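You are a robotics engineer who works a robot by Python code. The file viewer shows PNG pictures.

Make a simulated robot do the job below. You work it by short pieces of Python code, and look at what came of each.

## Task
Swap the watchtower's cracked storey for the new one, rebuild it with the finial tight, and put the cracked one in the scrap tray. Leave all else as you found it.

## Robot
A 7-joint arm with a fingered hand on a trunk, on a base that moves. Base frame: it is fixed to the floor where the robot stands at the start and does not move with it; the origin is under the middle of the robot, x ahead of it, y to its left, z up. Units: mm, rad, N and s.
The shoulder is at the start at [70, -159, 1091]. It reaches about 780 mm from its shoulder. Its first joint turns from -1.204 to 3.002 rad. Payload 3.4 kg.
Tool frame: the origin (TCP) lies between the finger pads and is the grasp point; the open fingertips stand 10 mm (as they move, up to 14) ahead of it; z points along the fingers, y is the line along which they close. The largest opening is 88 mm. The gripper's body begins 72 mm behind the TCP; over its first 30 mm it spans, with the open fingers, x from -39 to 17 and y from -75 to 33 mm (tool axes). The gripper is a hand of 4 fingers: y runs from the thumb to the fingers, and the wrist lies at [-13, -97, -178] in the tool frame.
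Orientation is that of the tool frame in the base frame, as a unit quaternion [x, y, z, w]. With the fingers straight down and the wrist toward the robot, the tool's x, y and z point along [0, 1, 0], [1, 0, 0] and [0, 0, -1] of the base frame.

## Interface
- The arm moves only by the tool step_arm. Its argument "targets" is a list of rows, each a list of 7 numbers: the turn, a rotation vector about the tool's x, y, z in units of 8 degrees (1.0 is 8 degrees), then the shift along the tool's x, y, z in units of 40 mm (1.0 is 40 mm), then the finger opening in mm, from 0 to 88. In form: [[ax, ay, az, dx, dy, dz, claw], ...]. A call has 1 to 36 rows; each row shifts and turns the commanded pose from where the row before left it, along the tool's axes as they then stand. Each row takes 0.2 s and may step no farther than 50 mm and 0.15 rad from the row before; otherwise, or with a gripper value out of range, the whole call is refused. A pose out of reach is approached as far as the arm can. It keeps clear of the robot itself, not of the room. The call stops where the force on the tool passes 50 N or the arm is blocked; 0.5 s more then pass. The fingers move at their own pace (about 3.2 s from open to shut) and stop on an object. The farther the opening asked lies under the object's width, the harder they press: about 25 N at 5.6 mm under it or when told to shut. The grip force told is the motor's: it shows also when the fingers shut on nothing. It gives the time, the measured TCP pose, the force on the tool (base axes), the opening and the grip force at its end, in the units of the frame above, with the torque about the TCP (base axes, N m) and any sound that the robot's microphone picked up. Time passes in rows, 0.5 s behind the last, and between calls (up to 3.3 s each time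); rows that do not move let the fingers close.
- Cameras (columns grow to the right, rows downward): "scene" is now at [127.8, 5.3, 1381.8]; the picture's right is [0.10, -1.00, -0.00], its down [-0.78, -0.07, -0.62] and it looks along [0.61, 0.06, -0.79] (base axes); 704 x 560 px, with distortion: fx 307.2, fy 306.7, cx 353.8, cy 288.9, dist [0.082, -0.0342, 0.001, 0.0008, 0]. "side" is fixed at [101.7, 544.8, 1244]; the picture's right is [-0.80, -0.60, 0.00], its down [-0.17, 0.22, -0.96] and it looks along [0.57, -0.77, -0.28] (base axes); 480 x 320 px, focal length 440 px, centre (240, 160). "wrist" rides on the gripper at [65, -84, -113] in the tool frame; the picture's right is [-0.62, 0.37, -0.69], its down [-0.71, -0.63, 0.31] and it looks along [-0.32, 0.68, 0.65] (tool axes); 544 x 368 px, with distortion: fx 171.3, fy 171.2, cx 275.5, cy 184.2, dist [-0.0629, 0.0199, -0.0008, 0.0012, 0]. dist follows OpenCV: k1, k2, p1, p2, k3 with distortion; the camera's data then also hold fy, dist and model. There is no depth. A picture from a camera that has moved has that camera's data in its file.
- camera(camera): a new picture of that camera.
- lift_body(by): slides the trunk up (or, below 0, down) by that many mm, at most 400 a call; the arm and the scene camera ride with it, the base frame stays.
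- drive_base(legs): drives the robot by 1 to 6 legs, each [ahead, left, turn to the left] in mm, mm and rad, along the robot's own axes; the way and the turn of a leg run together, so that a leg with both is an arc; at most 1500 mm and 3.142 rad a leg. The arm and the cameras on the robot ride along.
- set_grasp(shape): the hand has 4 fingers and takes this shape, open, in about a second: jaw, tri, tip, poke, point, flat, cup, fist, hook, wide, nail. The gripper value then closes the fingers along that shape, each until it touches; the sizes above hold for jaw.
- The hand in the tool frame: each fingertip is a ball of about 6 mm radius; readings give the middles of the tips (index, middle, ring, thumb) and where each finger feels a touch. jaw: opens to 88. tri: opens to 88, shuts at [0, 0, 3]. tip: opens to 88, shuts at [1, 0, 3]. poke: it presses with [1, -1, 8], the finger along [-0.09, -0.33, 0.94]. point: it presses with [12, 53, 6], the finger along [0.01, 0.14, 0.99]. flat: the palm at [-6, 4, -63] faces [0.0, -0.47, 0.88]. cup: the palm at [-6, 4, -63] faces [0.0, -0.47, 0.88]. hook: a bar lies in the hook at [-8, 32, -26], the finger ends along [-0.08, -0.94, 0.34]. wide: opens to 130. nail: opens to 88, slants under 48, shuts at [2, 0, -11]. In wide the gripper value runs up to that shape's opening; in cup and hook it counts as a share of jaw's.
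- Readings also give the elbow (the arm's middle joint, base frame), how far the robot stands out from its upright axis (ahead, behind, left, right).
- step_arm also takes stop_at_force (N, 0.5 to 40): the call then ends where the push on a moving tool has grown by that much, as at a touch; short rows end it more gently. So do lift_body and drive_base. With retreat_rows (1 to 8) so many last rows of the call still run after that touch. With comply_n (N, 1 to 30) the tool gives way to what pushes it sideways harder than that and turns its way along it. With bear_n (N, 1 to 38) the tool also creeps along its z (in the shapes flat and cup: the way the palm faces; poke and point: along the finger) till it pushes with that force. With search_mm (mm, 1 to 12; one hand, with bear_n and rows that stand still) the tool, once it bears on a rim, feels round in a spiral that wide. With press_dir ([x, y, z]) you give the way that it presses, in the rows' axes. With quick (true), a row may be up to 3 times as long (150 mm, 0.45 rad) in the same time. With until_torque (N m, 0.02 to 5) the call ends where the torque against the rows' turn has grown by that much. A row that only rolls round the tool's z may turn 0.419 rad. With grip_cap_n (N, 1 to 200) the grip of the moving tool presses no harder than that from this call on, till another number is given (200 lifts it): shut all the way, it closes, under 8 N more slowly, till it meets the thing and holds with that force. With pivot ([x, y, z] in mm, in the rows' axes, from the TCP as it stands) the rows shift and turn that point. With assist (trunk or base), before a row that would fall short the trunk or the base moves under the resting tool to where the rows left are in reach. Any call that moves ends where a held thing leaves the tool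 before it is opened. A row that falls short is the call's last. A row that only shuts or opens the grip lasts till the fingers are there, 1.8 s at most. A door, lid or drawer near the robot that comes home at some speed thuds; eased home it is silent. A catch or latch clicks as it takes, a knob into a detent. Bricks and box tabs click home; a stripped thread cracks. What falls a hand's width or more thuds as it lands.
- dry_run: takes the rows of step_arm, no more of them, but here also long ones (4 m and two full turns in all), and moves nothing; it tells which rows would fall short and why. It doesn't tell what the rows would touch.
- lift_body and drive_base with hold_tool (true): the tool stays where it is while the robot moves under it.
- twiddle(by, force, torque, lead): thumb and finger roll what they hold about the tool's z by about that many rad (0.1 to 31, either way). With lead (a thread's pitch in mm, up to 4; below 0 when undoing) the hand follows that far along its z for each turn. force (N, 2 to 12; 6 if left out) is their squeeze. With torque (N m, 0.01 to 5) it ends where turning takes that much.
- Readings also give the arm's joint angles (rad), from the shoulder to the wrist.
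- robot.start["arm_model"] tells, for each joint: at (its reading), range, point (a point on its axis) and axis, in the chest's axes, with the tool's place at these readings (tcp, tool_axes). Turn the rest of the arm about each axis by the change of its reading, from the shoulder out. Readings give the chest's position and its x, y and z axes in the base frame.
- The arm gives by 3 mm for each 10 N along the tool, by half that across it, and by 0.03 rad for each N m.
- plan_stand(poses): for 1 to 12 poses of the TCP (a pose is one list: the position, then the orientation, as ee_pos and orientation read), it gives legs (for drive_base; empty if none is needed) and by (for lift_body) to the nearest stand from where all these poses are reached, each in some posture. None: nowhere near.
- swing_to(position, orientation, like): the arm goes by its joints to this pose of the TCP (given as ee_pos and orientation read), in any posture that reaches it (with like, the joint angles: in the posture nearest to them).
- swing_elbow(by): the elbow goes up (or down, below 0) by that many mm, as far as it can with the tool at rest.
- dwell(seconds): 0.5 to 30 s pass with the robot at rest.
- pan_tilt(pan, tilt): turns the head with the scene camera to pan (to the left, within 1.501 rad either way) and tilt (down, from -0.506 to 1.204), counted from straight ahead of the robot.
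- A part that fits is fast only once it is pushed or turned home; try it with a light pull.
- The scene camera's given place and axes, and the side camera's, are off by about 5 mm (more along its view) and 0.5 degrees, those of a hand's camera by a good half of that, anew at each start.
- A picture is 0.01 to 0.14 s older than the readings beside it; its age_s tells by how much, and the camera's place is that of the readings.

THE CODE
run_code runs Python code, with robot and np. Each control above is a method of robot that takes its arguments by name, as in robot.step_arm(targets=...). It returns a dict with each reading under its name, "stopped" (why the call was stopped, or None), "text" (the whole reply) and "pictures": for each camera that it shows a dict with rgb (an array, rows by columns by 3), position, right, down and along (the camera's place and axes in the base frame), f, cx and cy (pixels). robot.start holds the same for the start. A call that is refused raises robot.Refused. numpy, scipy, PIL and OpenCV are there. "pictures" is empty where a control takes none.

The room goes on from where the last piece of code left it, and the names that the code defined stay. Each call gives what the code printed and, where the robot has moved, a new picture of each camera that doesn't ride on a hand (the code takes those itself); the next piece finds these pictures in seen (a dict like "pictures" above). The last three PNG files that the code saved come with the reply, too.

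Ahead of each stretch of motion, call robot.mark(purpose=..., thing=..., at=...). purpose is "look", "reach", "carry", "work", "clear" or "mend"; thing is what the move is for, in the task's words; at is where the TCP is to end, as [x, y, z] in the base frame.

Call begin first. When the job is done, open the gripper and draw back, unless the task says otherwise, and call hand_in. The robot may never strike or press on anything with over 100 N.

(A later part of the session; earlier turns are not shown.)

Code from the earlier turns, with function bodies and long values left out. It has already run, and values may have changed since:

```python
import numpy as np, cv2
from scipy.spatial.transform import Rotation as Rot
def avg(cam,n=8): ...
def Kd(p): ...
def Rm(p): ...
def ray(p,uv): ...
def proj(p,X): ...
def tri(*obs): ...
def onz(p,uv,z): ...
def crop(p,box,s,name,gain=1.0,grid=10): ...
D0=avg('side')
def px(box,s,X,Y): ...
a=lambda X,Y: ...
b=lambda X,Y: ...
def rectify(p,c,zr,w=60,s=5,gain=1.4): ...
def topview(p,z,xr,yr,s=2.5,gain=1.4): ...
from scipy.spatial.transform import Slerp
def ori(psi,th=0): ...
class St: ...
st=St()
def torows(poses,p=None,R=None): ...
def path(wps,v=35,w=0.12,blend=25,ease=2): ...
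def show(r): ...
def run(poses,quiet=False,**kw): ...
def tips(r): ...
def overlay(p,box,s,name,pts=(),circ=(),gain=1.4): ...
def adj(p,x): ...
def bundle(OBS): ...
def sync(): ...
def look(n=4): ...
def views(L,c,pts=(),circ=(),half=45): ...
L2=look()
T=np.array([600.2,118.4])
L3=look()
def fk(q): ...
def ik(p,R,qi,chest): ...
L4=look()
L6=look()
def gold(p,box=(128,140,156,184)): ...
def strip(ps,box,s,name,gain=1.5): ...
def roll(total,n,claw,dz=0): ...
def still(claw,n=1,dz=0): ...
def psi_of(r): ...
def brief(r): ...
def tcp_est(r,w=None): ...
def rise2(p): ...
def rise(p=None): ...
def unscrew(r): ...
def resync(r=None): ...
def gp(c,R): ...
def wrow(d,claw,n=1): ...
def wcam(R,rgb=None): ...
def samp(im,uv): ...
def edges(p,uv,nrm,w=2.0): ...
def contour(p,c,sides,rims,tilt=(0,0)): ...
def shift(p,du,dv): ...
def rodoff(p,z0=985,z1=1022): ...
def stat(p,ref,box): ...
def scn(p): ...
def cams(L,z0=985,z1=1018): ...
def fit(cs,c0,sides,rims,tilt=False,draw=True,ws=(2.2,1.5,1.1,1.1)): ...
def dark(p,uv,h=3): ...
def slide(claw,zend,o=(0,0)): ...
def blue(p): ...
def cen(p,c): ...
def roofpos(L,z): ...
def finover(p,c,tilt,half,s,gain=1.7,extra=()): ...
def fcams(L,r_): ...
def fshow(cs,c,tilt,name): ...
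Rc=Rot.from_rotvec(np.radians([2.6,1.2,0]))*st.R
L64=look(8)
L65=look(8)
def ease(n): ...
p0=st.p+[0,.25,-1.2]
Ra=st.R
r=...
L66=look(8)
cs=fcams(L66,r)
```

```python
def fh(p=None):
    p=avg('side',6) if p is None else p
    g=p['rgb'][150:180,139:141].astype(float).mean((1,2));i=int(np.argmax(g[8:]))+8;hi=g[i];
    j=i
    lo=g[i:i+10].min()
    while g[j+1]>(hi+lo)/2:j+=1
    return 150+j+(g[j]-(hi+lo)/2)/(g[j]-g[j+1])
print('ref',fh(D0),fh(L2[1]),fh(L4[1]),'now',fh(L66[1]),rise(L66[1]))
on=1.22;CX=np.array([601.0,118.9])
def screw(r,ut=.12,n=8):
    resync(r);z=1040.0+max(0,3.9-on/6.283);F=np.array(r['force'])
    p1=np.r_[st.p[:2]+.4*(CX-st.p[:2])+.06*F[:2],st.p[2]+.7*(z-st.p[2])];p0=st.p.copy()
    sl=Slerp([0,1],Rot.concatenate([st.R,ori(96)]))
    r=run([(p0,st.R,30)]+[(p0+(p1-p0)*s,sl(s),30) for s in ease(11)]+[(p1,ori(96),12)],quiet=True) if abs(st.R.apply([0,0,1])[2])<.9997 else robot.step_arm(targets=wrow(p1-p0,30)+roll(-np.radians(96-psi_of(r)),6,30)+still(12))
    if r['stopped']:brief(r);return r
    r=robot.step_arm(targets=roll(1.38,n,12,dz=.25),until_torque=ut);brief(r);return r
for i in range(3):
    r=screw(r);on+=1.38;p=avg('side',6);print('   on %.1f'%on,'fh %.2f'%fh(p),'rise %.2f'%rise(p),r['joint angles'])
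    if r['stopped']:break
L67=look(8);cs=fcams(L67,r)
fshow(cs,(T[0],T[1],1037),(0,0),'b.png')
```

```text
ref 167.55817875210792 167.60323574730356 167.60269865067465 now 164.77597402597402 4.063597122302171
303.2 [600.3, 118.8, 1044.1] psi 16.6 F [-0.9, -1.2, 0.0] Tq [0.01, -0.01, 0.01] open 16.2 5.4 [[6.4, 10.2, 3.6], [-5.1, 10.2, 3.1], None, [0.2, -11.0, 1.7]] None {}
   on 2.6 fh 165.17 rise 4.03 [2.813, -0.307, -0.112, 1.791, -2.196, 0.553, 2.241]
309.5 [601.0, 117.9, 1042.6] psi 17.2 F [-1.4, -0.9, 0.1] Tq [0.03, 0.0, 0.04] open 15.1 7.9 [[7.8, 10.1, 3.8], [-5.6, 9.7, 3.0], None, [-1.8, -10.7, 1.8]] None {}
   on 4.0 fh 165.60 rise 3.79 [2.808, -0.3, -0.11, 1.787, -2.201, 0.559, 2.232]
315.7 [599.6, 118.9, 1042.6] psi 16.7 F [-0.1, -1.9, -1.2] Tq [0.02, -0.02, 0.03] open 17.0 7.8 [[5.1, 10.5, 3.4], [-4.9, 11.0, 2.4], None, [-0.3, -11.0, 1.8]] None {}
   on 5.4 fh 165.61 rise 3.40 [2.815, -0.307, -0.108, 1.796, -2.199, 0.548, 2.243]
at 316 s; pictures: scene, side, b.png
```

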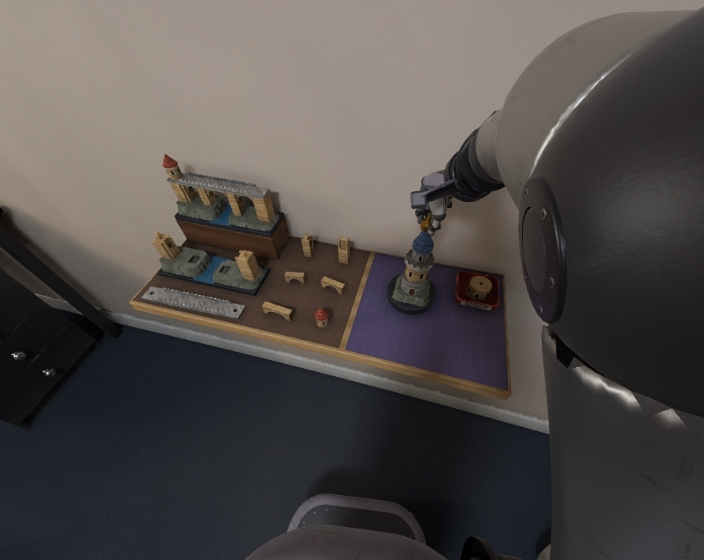

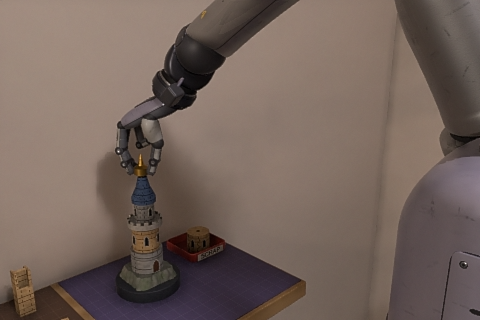

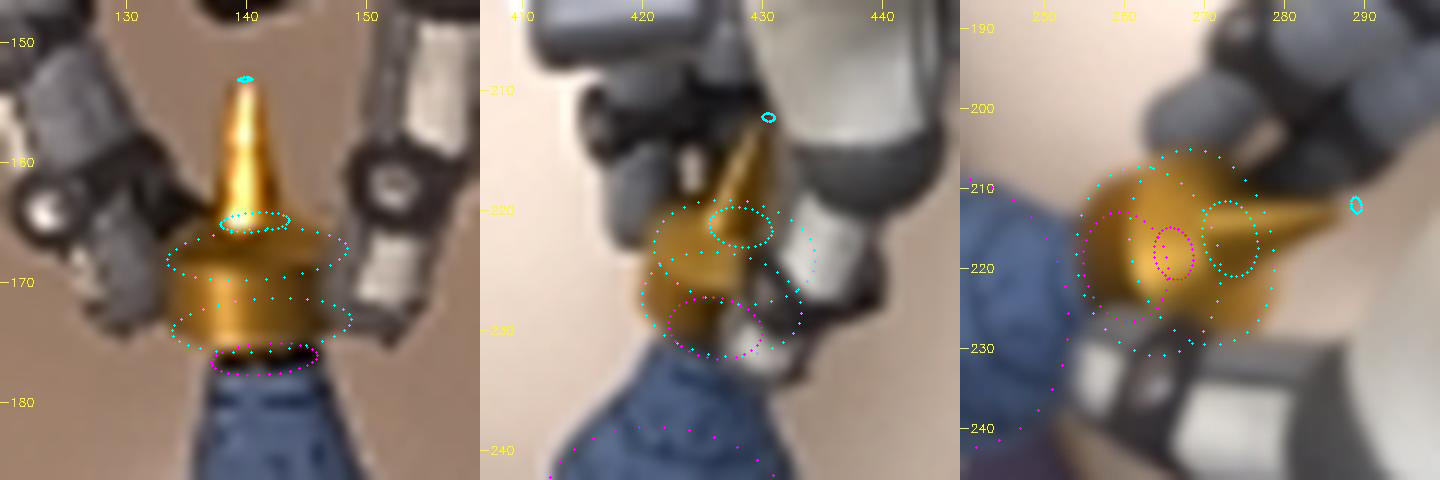

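```python
CX=np.array([600.3,118.2])
for i in range(12):
    r=screw(r);on+=1.38;p=avg('side',6);print('   on %.1f'%on,'fh %.2f'%fh(p),'rise %.2f'%rise(p))
    if r['stopped'] or np.linalg.norm(r['force'])>6:break
L68=look(8);cs=fcams(L68,r)
fshow(cs,(T[0],T[1],1034),(0,0),'b.png')
```

```text
322.0 [599.9, 118.5, 1043.5] psi 17.2 F [-2.0, 0.5, 0.0] Tq [-0.01, 0.0, 0.0] open 20.0 8.2 [[5.3, 11.1, 3.0], [-4.6, 9.6, 1.8], None, [0.2, -11.3, 1.2]] None {}
   on 6.7 fh 165.61 rise 2.74
328.5 [601.3, 119.1, 1044.4] psi 16.9 F [-0.6, -0.2, -0.4] Tq [0.04, 0.02, 0.03] open 18.6 5.2 [[5.7, 11.6, 2.9], [-6.5, 9.1, 2.8], None, [0.0, -10.2, 2.0]] None {}
   on 8.1 fh 165.63 rise 2.75
334.2 [601.5, 117.9, 1041.7] psi 16.7 F [-1.6, 0.5, -0.2] Tq [0.0, 0.02, 0.03] open 20.0 8.6 [[4.9, 10.9, 3.5], [-4.9, 11.3, 2.3], None, [1.5, -10.5, 2.4]] None {}
   on 9.5 fh 165.62 rise 2.55
340.4 [600.2, 119.4, 1043.6] psi 17.0 F [-1.8, 0.7, 0.8] Tq [0.01, -0.06, 0.02] open 17.2 7.9 [[6.2, 9.9, 2.7], [-6.3, 10.2, 2.3], None, [0.1, -11.3, 1.8]] None {}
   on 10.9 fh 165.80 rise 2.58
346.7 [600.0, 119.6, 1043.2] psi 17.0 F [-1.8, 3.8, -0.2] Tq [0.02, 0.01, 0.03] open 17.1 8.5 [[5.7, 10.1, 3.5], [-5.3, 11.1, 3.2], None, [0.2, -11.8, 1.9]] None {}
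   on 12.3 fh 165.76 rise 2.48
353.0 [600.2, 118.3, 1042.3] psi 17.0 F [-2.7, 2.8, 0.0] Tq [-0.01, 0.02, 0.04] open 17.4 8.3 [[6.6, 10.0, 4.1], [-4.5, 10.0, 2.6], None, [0.1, -11.1, 2.0]] None {}
   on 13.6 fh 166.34 rise 2.44
359.2 [600.3, 117.9, 1041.1] psi 16.8 F [-1.2, 0.8, 0.3] Tq [-0.03, 0.02, 0.07] open 17.8 5.3 [[6.4, 10.7, 3.9], [-5.5, 10.1, 3.3], None, [-0.6, -10.5, 1.7]] None {}
   on 15.0 fh 166.62 rise 2.16
365.5 [600.4, 119.7, 1041.3] psi 16.5 F [-1.1, 2.5, 0.2] Tq [-0.02, -0.02, 0.02] open 16.5 7.4 [[6.3, 10.4, 4.0], [-5.1, 10.5, 3.6], None, [-0.8, -10.0, 2.0]] None {}
   on 16.4 fh 166.61 rise 1.78
371.7 [599.5, 118.9, 1040.8] psi 17.2 F [-2.4, 1.9, 0.8] Tq [-0.02, -0.01, 0.04] open 18.6 8.1 [[6.5, 11.1, 3.0], [-5.3, 10.7, 3.3], None, [0.3, -10.1, 2.0]] None {}
   on 17.8 fh 166.62 rise 1.19
378.2 [600.1, 116.8, 1041.7] psi 16.4 F [-1.4, 2.2, -0.6] Tq [0.0, 0.0, 0.01] open 17.5 8.2 [[6.0, 11.9, 3.2], [-6.0, 11.0, 2.9], None, [-0.3, -10.5, 1.6]] None {}
   on 19.2 fh 166.60 rise 1.17
384.4 [600.1, 118.4, 1041.1] psi 17.4 F [-0.6, 2.5, -0.5] Tq [-0.01, 0.0, 0.05] open 18.4 8.1 [[6.9, 10.3, 2.8], [-6.0, 10.8, 3.2], None, [1.5, -9.9, 2.7]] None {}
   on 20.5 fh 166.61 rise 0.93
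390.9 [600.4, 119.9, 1041.0] psi 17.0 F [-2.0, 2.6, 0.0] Tq [0.0, 0.0, 0.01] open 17.4 7.9 [[5.3, 10.3, 2.4], [-6.1, 10.8, 3.5], None, [0.9, -10.9, 2.0]] None {}
   on 21.9 fh 166.78 rise 0.96
at 391 s; pictures: scene, side, b.png
```

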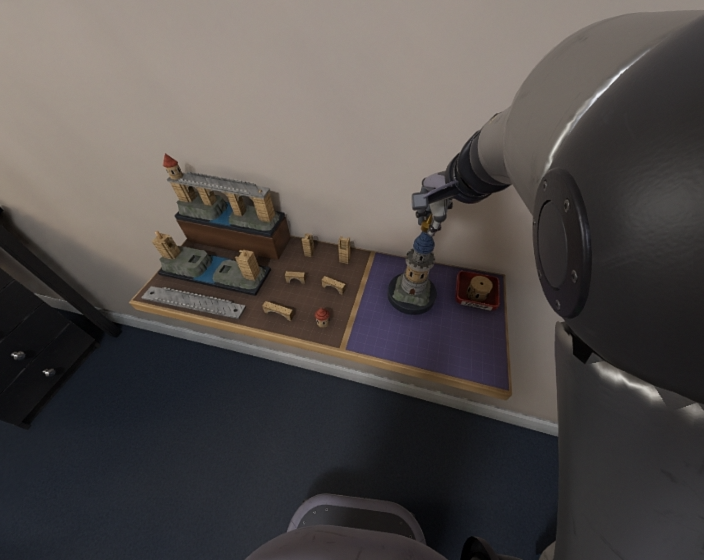

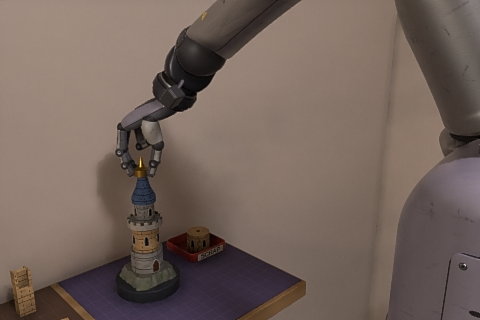

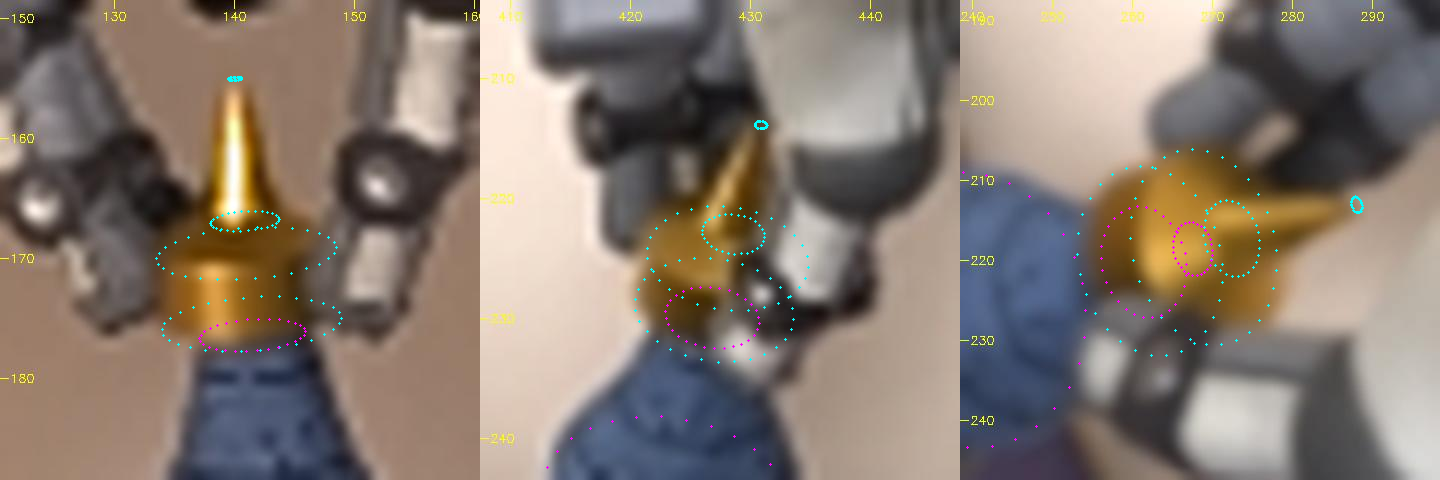

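```python
CX=np.array([600.0,118.9])
for i in range(5):
    r=screw(r,ut=.09,n=12);on+=np.radians(96-psi_of(r));p=avg('side',6);print('   on %.1f'%on,'fh %.2f'%fh(p),'sat',gold(p)[33:41,10:17].mean(1))
    if r['stopped'] or np.linalg.norm(r['force'])>6 or r['ft_torque'][2]>.075:break
print(r['text'])
L69=look(8)
strip([D0,L68[1],L69[1]],(112,148,182,305),6,'a.png')
```

```text
397.9 [599.3, 119.2, 1040.3] psi 17.0 F [-0.9, 2.4, -1.0] Tq [0.01, 0.0, 0.0] open 18.5 8.1 [[5.3, 9.8, 2.6], [-5.1, 11.0, 2.6], None, [0.3, -11.4, 2.3]] None {}
   on 23.3 fh 166.80 sat [ 0.63  0.63  0.58  0.43  0.25 -0.01 -0.14 -0.26]
405.0 [599.6, 116.4, 1039.8] psi 16.5 F [-0.6, 2.8, -0.5] Tq [0.02, -0.01, 0.08] open 16.6 7.7 [[5.0, 11.0, 2.5], [-4.5, 11.3, 4.4], None, [0.6, -10.0, 1.3]] None {}
   on 24.7 fh 166.59 sat [ 0.66  0.66  0.59  0.41  0.24 -0.02 -0.14 -0.19]
time: 405.0
ee_pos: [599.6, 116.4, 1039.8]
orientation: [0.598, 0.801, 0.006, 0.003]
force: [-0.6, 2.8, -0.5]
ft_torque: [0.02, -0.01, 0.08]
opening: 16.6
grip_force: 7.7
shape: tri
fingertips: [[7.8, 13.8, 2.0], [-7.0, 14.7, 4.4], [-20.9, -3.5, -55.5], [1.0, -14.6, 1.8]]
touch: [[5.0, 11.0, 2.5], [-4.5, 11.3, 4.4], -, [0.6, -10.0, 1.3]]
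joint angles: [2.815, -0.298, -0.106, 1.81, -2.18, 0.534, 2.218]
elbow: [242.0, 119.1, 1340.0]
joints allow a turn about the tool's z of: [0.0, -2.094]
trunk travel left (down, up): [-717.0, 123.0]
robot x, y, heading: [61.7, 198.8, -0.005]
stands out: [587.0, 245.0, 261.0, 260.0]
chest position: [61.4, 200.0, 1093.7]
chest axes: [[1.0, -0.0031, -0.0004], [0.0031, 1.0, 0.0001], [0.0004, -0.0001, 1.0]]
head pan, tilt: [0.096, 0.906]
at 405 s; pictures: scene, side, a.png
```

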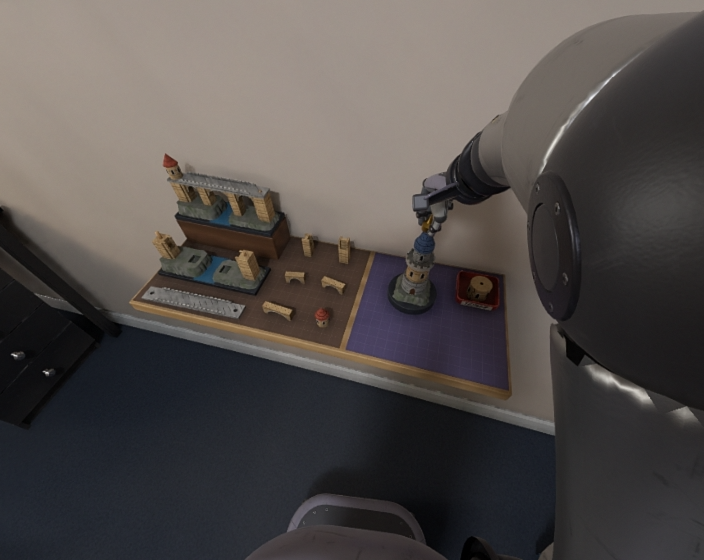

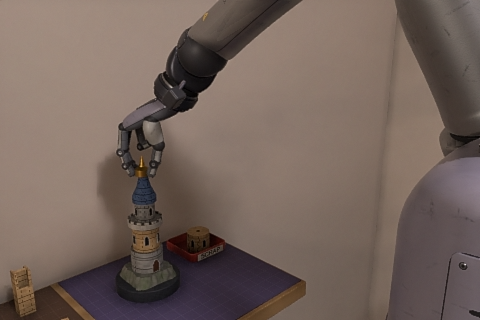

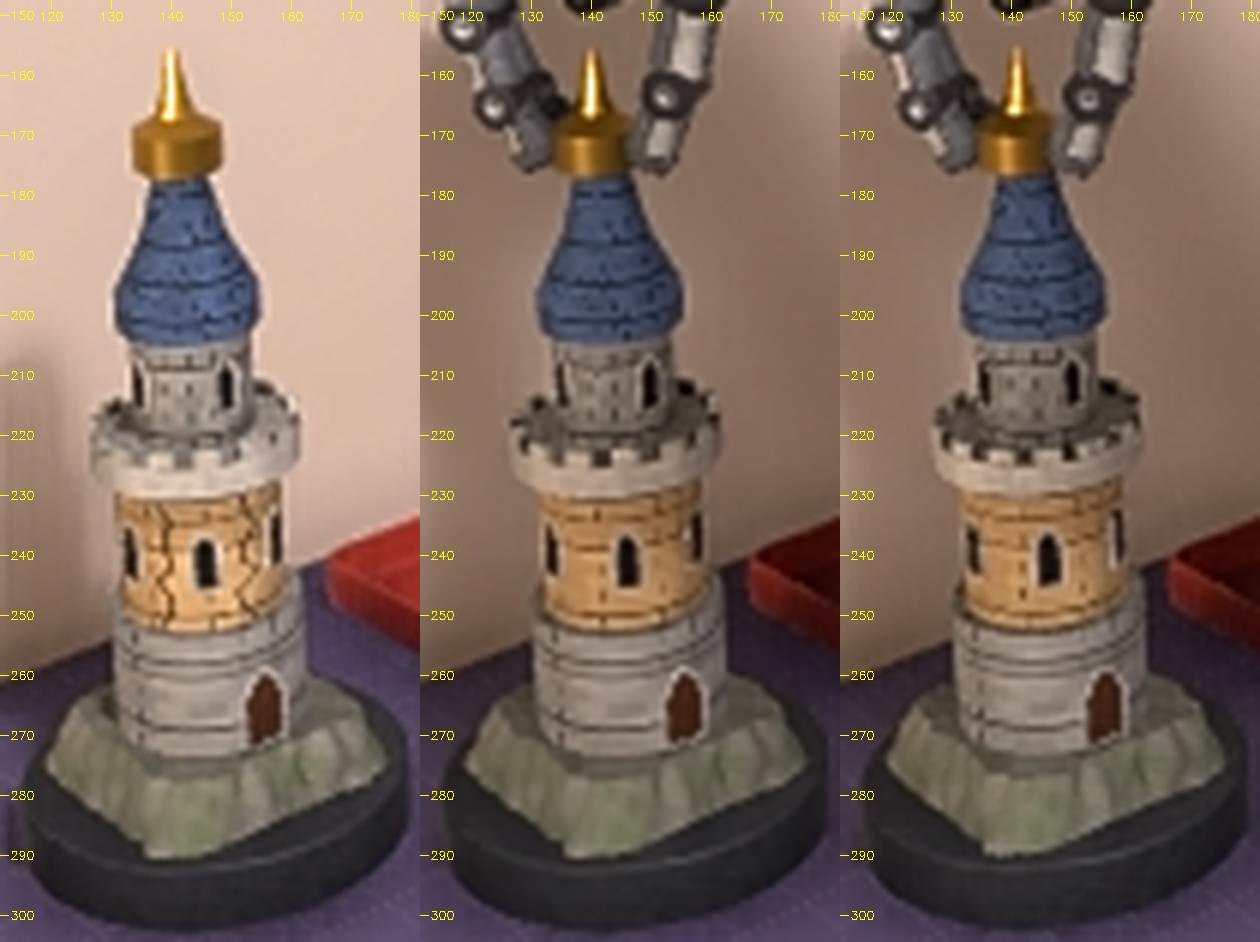

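```python
st.R=Rot.from_quat(r['orientation'])
r=robot.step_arm(targets=wrow((.2,1.0,0),12,2));brief(r)
def tq(n=5):
    A=[robot.dwell(seconds=.5) for i in range(n)];st.last=A[-1]
    print('torque',np.mean([a_['ft_torque'] for a_ in A],0).round(3).tolist(),[a_['ft_torque'][2] for a_ in A],'F',np.mean([a_['mean force'] for a_ in A],0))
tq()
L70=look(8);print(tcp_est(st.last,L70[0]),gold(L70[1])[33:41,10:17].mean(1),gold(D0)[33:41,10:17].mean(1),fh(L70[1]))
strip([L3[1],L6[1],L70[1]],(125,150,160,205),13,'a.png')
```

```text
405.8 [600.0, 119.6, 1040.0] psi 16.3 F [-0.1, 2.5, 0.4] Tq [0.0, 0.01, 0.01] open 16.2 7.9 [[4.9, 10.7, 2.6], [-5.1, 10.8, 3.8], None, [-0.2, -10.0, 2.3]] None {}
torque [0.0, 0.034, 0.012] [0.0, 0.04, 0.0, 0.02, 0.0] F [-0.97  2.48 -0.07]
(array([ 599.53,  120.33, 1040.25]), array([ 599.06,  120.95, 1040.61])) [ 0.65  0.65  0.63  0.51  0.3   0.06 -0.12 -0.25] [ 0.62  0.61  0.6   0.52  0.32  0.11 -0.1  -0.23] 167.36465324384787
at 408 s; pictures: scene, side, a.png
```

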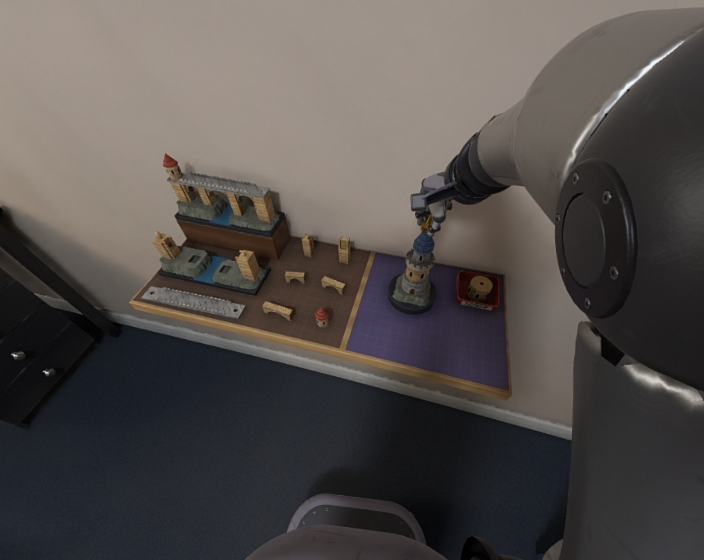

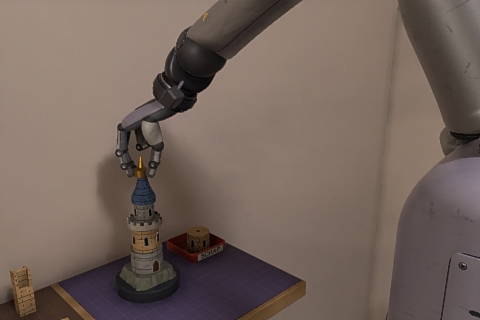

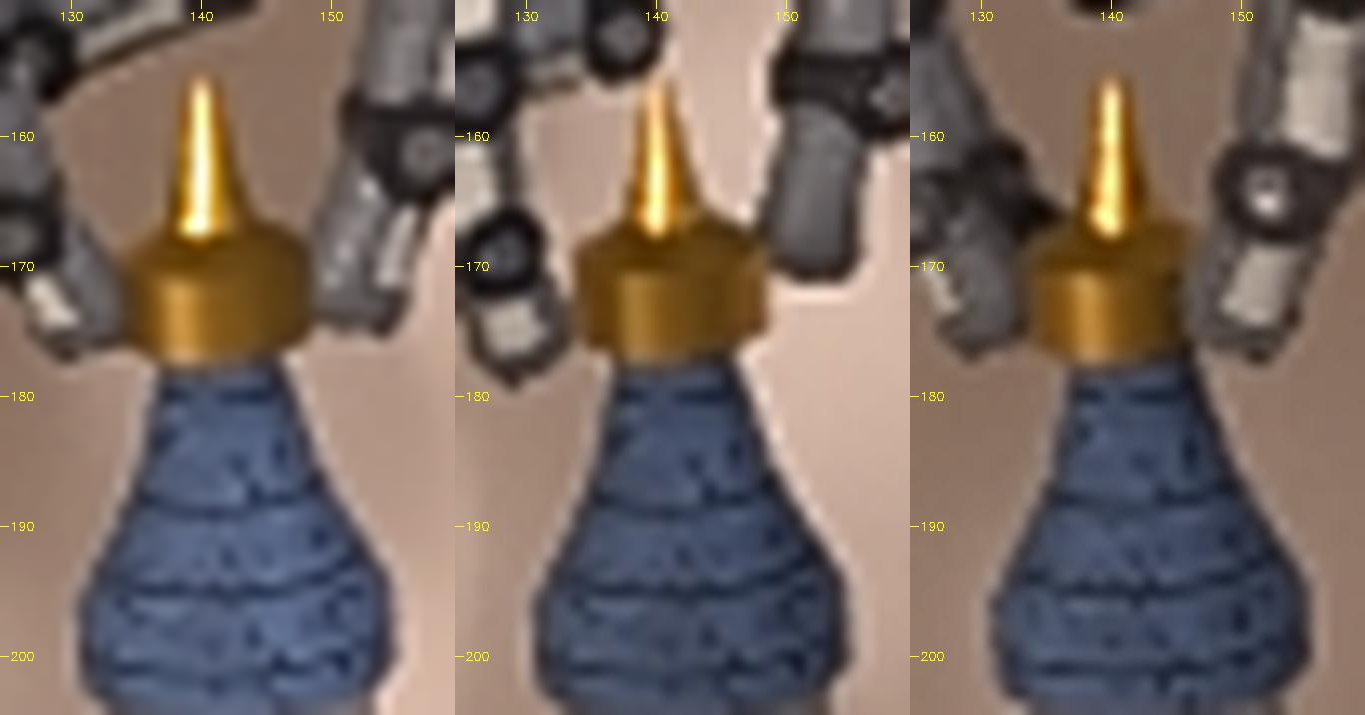

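```python
def back():
    resync();p0=st.p.copy();p1=np.array([600.9,118.8,1040.2]);sl=Slerp([0,1],Rot.concatenate([st.R,ori(96)]));n=int(np.ceil((st.R.inv()*ori(96)).magnitude()/.145))+1
    r=run([(p0,st.R,30)]+[(p0+(p1-p0)*s,sl(s),30) for s in ease(n)]+[(p1,ori(96),12)]*3,quiet=True);brief(r);return r
def turn(tot,n,ut):
    p0=st.p.copy();R_=st.R;c=p0+R_.apply([0,1.2,0]);ps=[]
    for s in ease(n):
        Q=Rot.from_rotvec([0,0,-tot*s])*R_;ps.append((c-Q.apply([0,1.2,0])-[0,0,.2*s*tot],Q,12))
    r=run(ps,quiet=True,until_torque=ut);brief(r);return r
back();r=turn(1.38,14,.09);on+=np.radians(96-psi_of(r));print(on)
tq(4)
L71=look(8);print(tcp_est(st.last,L71[0]),gold(L71[1])[33:41,10:17].mean(1),fh(L71[1]))
strip([D0,L70[1],L71[1]],(112,148,182,305),6,'a.png')
```

```text
413.7 [602.3, 118.9, 1039.6] psi 96.0 F [0.18, 2.48, 0.07] Tq [0.01, 0.04, 0.04] open 17.5 8.0 [[6.2, 10.7, 3.9], [-5.4, 11.1, 3.2], None, [0.7, -10.3, 2.7]] None {}
417.0 [600.4, 119.0, 1041.3] psi 17.6 F [-0.1, 1.9, 0.1] Tq [0.02, -0.04, 0.03] open 16.3 7.9 [[5.2, 11.0, 4.4], [-5.5, 10.1, 4.1], None, [0.0, -11.3, 2.3]] None {}
26.055185114868678
torque [0.03, -0.048, 0.04] [0.06, 0.04, 0.05, 0.01] F [0.47 1.83 0.01]
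(array([ 600.43,  118.68, 1040.52]), array([ 600.46,  118.26, 1039.74])) [ 0.63  0.65  0.64  0.54  0.32  0.11 -0.1  -0.24] 167.60535117056855
at 419 s; pictures: scene, side, a.png
```

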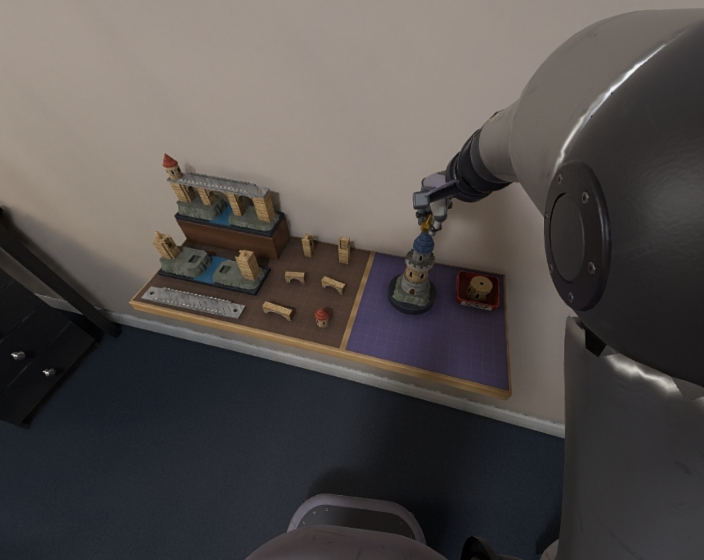

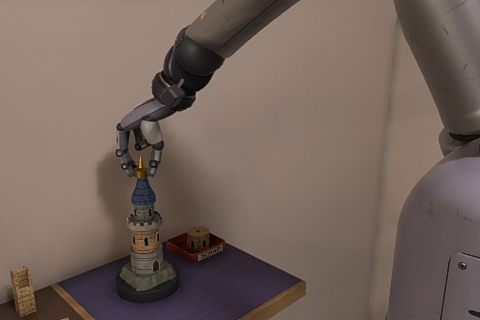

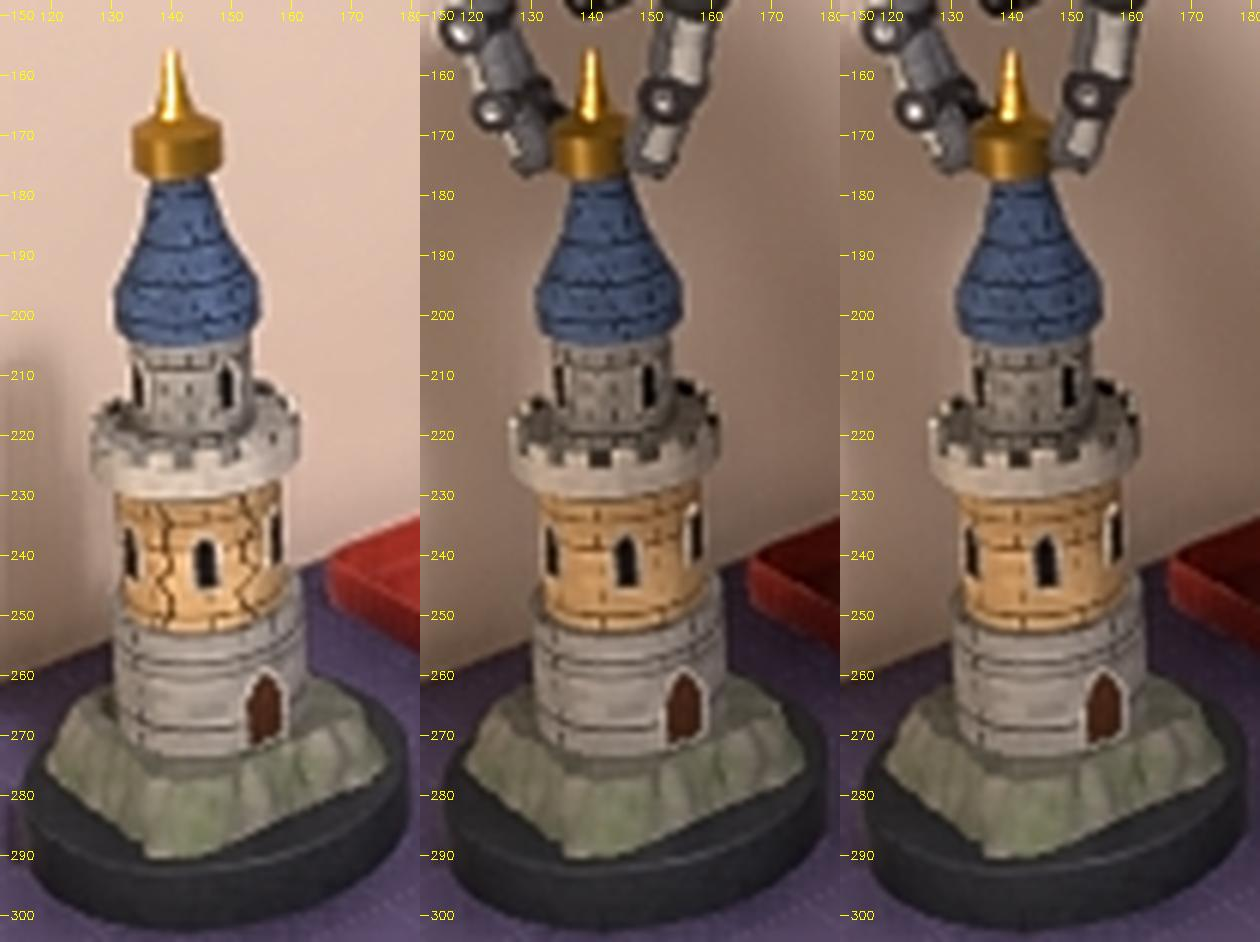

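```python
def back():
    resync();p0=st.p.copy();p1=np.array([600.7,119.4,1040.2]);sl=Slerp([0,1],Rot.concatenate([st.R,ori(90)]));n=int(np.ceil((st.R.inv()*ori(90)).magnitude()/.145))+1
    r=run([(p0,st.R,30)]+[(p0+(p1-p0)*s,sl(s),30) for s in ease(n)]+[(p1,ori(90),12)]*3,quiet=True);brief(r);return r
back();r=turn(.75,14,.09);print(r['text'])
tq(4)
L72=look(8);print(tcp_est(st.last,L72[0]),gold(L72[1])[33:41,10:17].mean(1),fh(L72[1]))
strip([D0,L71[1],L72[1]],(112,148,182,305),6,'a.png')
```

```text
424.4 [601.8, 118.7, 1041.7] psi 89.7 F [0.08, 1.01, -0.04] Tq [0.01, 0.04, -0.02] open 19.5 5.3 [[5.7, 10.8, 2.8], [-4.8, 10.8, 3.0], None, [-0.3, -10.8, 2.2]] None {}
428.0 [601.1, 119.4, 1040.4] psi 46.9 F [2.4, -0.5, 0.7] Tq [0.03, -0.01, 0.08] open 18.1 8.0 [[5.9, 10.5, 3.1], [-6.1, 8.7, 3.3], None, [0.1, -11.3, 1.8]] None {}
time: 428.0
ee_pos: [601.1, 119.4, 1040.4]
orientation: [0.367, 0.93, -0.002, 0.001]
force: [2.4, -0.5, 0.7]
ft_torque: [0.03, -0.01, 0.08]
opening: 18.1
grip_force: 8.0
shape: tri
fingertips: [[7.8, 15.5, 3.0], [-8.0, 13.8, 3.4], [-20.7, -3.1, -54.9], [0.3, -15.1, 1.4]]
touch: [[5.9, 10.5, 3.1], [-6.1, 8.7, 3.3], -, [0.1, -11.3, 1.8]]
joint angles: [2.704, -0.141, -0.122, 1.649, -2.199, 0.82, 1.724]
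elbow: [273.2, 77.5, 1337.1]
joints allow a turn about the tool's z of: [0.349, -1.571]
trunk travel left (down, up): [-717.0, 123.0]
robot x, y, heading: [61.6, 198.8, -0.005]
stands out: [587.0, 245.0, 261.0, 260.0]
chest position: [62.6, 198.7, 1093.1]
chest axes: [[1.0, -0.0031, -0.0008], [0.0031, 1.0, 0.0007], [0.0008, -0.0007, 1.0]]
head pan, tilt: [0.096, 0.906]
torque [0.0, 0.01, 0.052] [0.04, 0.08, 0.03, 0.06] F [ 1.36 -0.55  1.1 ]
(array([ 600.98,  118.93, 1040.17]), array([ 600.75,  118.26, 1039.84])) [ 0.63  0.63  0.61  0.53  0.32  0.12 -0.09 -0.23] 167.598623853211
at 430 s; pictures: scene, side, a.png
```

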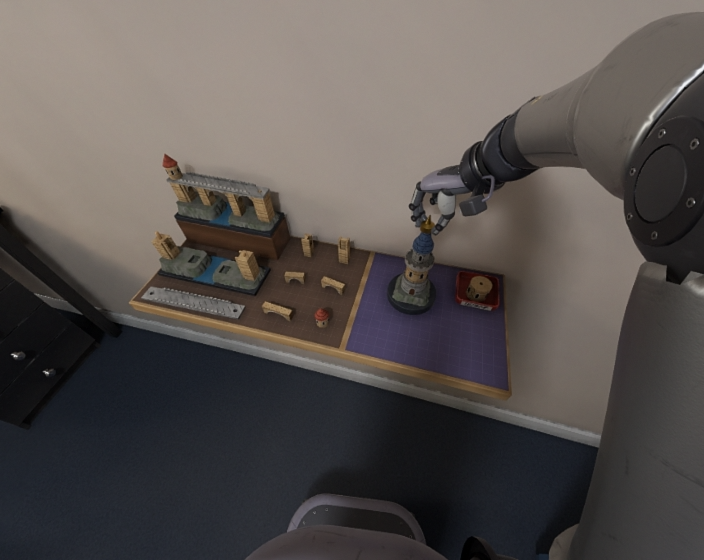

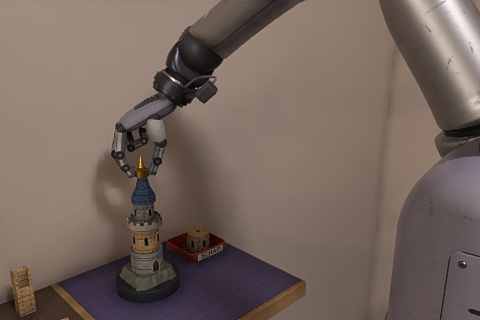

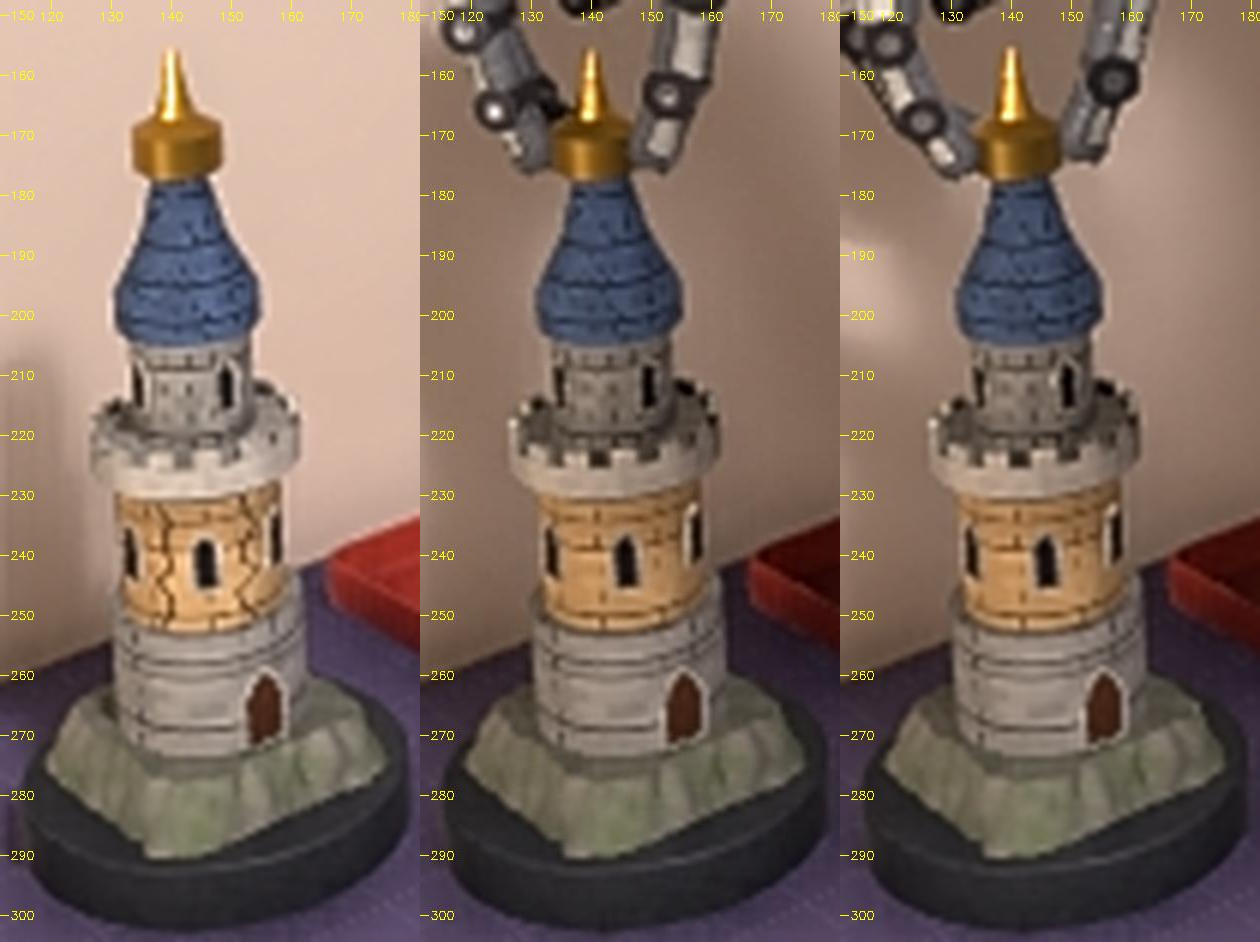

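```python
r=robot.step_arm(targets=still(0,2),grip_cap_n=13);brief(r);st.g=0
r=robot.step_arm(targets=roll(.33,11,0),until_torque=.06);brief(r);print(r['text'])
tq(4)
L73=look(8);print(tcp_est(st.last,L73[0]),gold(L73[1])[33:41,10:17].mean(1),fh(L73[1]))
strip([D0,L72[1],L73[1]],(112,148,182,305),6,'a.png')
```

```text
430.6 [601.1, 119.3, 1040.4] psi 46.9 F [1.1, -0.55, 0.43] Tq [0.02, -0.01, 0.08] open 17.7 13.3 [[5.7, 10.7, 2.8], [-5.6, 10.2, 3.3], None, [-0.4, -11.0, 1.9]] None {}
433.4 [599.5, 118.5, 1040.1] psi 27.9 F [1.8, -3.3, 1.8] Tq [0.02, -0.04, 0.1] open 16.9 12.3 [[5.7, 9.9, 2.7], [-6.0, 10.2, 3.1], None, [-0.9, -10.9, 2.5]] None {}
time: 433.4
ee_pos: [599.5, 118.5, 1040.1]
orientation: [0.516, 0.857, -0.001, 0.004]
force: [1.8, -3.3, 1.8]
ft_torque: [0.02, -0.04, 0.1]
opening: 16.9
grip_force: 12.3
shape: tri
fingertips: [[7.0, 14.4, 2.8], [-8.3, 12.3, 2.9], [-21.4, -2.4, -55.4], [0.0, -14.7, 2.1]]
touch: [[5.7, 9.9, 2.7], [-6.0, 10.2, 3.1], -, [-0.9, -10.9, 2.5]]
joint angles: [2.777, -0.255, -0.124, 1.759, -2.142, 0.641, 1.993]
elbow: [254.1, 111.0, 1336.1]
joints allow a turn about the tool's z of: [0.0, -1.92]
trunk travel left (down, up): [-717.0, 123.0]
robot x, y, heading: [61.7, 198.7, -0.005]
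stands out: [587.0, 245.0, 261.0, 260.0]
chest position: [63.1, 198.2, 1094.2]
chest axes: [[1.0, -0.0032, -0.0008], [0.0032, 1.0, 0.0011], [0.0008, -0.0011, 1.0]]
head pan, tilt: [0.096, 0.906]
torque [0.03, -0.022, 0.088] [0.08, 0.1, 0.1, 0.07] F [ 1.78 -2.42  1.4 ]
(array([ 600.2 ,  119.14, 1040.19]), array([ 600.79,  119.89, 1040.39])) [ 0.63  0.63  0.62  0.54  0.32  0.13 -0.09 -0.23] 167.60752688172042
at 435 s; pictures: scene, side, a.png
```

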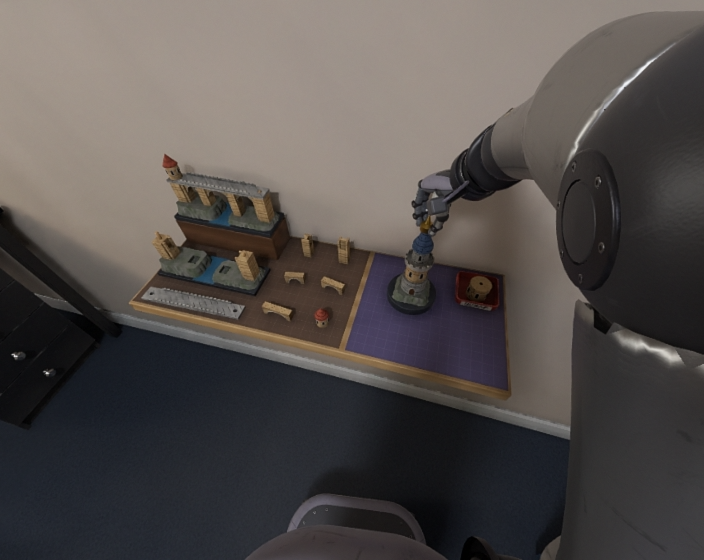

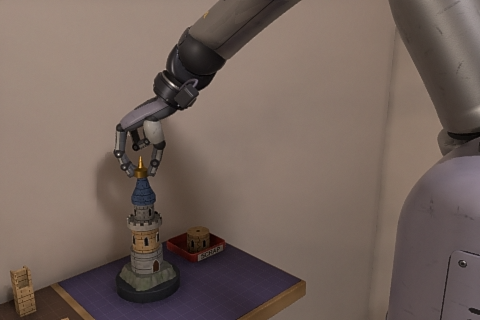

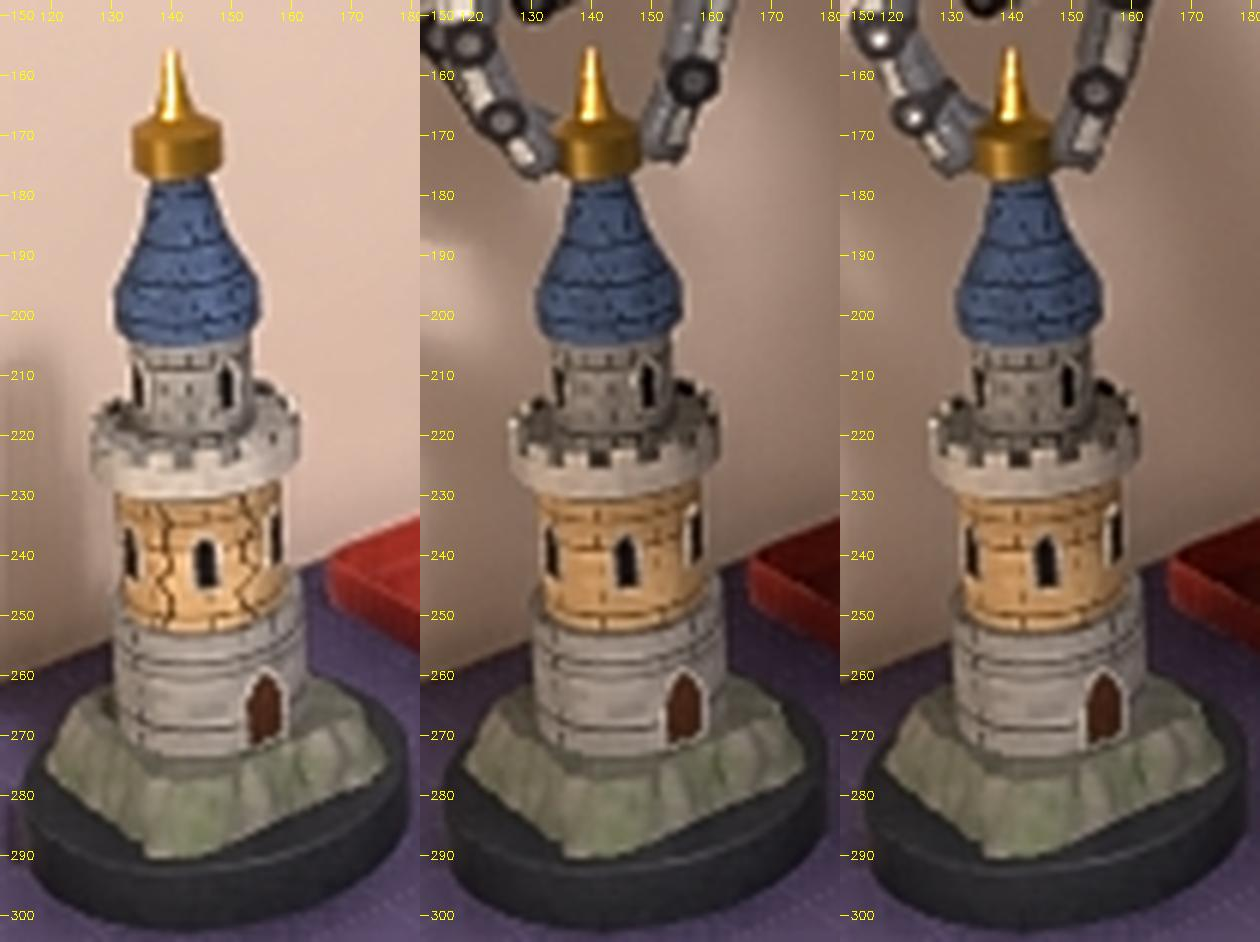

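```python
robot.mark(purpose='clear',thing='finial',at=[510,-60,1110])
resync()
r=run([(st.p,st.R,38)],quiet=True);brief(r)
ps=path([((st.p[0],st.p[1],1100),None,50),((510,-60,1110),ori(30),88)],v=28,blend=18,ease=3)
dr=robot.dry_run(targets=torows(ps))['text'];print(dr)
assert dr.startswith('every')
r=run(ps,quiet=True);brief(r)
L74=look(8);print(gold(L74[1])[33:41,10:17].mean(1),gold(D0)[33:41,10:17].mean(1))
strip([D0,L74[1]],(105,148,235,310),5,'a.png')
strip([L4[2],L74[2]],(120,140,520,410),2,'b.png',1.4)
```

```text
436.7 [598.9, 120.8, 1039.5] psi 27.7 F [0.95, -1.21, 0.61] Tq [-0.01, 0.03, -0.01] open 37.9 0.0 None None {}
would fall short: row 7, 8, 9, 10, 11, 12, 13 (row 7: the arm would meet the robot's body; short by 25.0 mm and 0.0 rad; another posture of the arm reaches the last pose; with assist the robot looks for a place from which the rows are in reach)
fingertips at the last pose, as now bent (base frame): [[527.0, -42.0, 1107.0], [535.0, -54.0, 1107.0], [516.0, -82.0, 1157.0], [489.0, -74.0, 1108.0]]
Traceback (most recent call last):
  File "code81", line 7, in <module>
    assert dr.startswith('every')
           ~~~~~~~~~~~~~^^^^^^^^^
AssertionError
at 437 s; pictures: scene, side
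```

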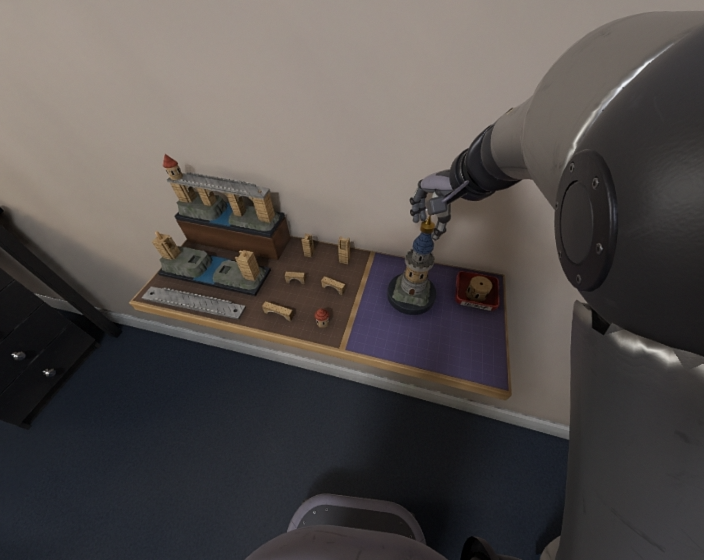

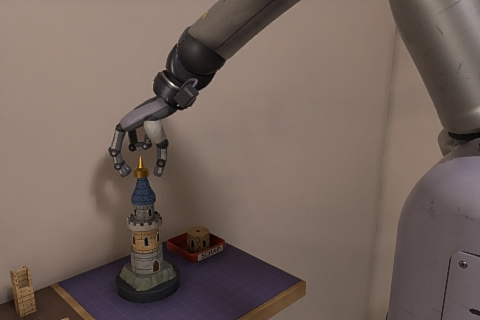

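```python
ok=None
for end,psi in[((530,-50,1110),65),((550,-40,1110),75),((520,0,1120),70),((560,20,1150),70),((540,60,1160),60)]:
    ps=path([((st.p[0],st.p[1],1100),ori(42),50),(end,ori(psi),88)],v=28,blend=18,ease=3)
    dr=robot.dry_run(targets=torows(ps))['text'];print(end,psi,dr.split('\n')[0][:90])
    if dr.startswith('every'):ok=end;break
assert ok
robot.mark(purpose='clear',thing='finial',at=list(ok))
r=run(ps,quiet=True);brief(r)
L74=look(8);print(gold(L74[1])[33:41,10:17].mean(1),gold(D0)[33:41,10:17].mean(1))
strip([D0,L74[1]],(105,148,235,310),5,'a.png')
strip([L4[2],L74[2]],(120,140,520,410),2,'b.png',1.4)
```

```text
(530, -50, 1110) 65 every row is in reach
439.7 [530.1, -50.7, 1108.3] psi 65.0 F [-0.4, 0.5, 0.4] Tq [-0.03, 0.01, -0.01] open 80.6 0.1 None None {}
[ 0.65  0.65  0.64  0.55  0.33  0.12 -0.08 -0.23] [ 0.62  0.61  0.6   0.52  0.32  0.11 -0.1  -0.23]
at 442 s; pictures: scene, side, a.png, b.png
```

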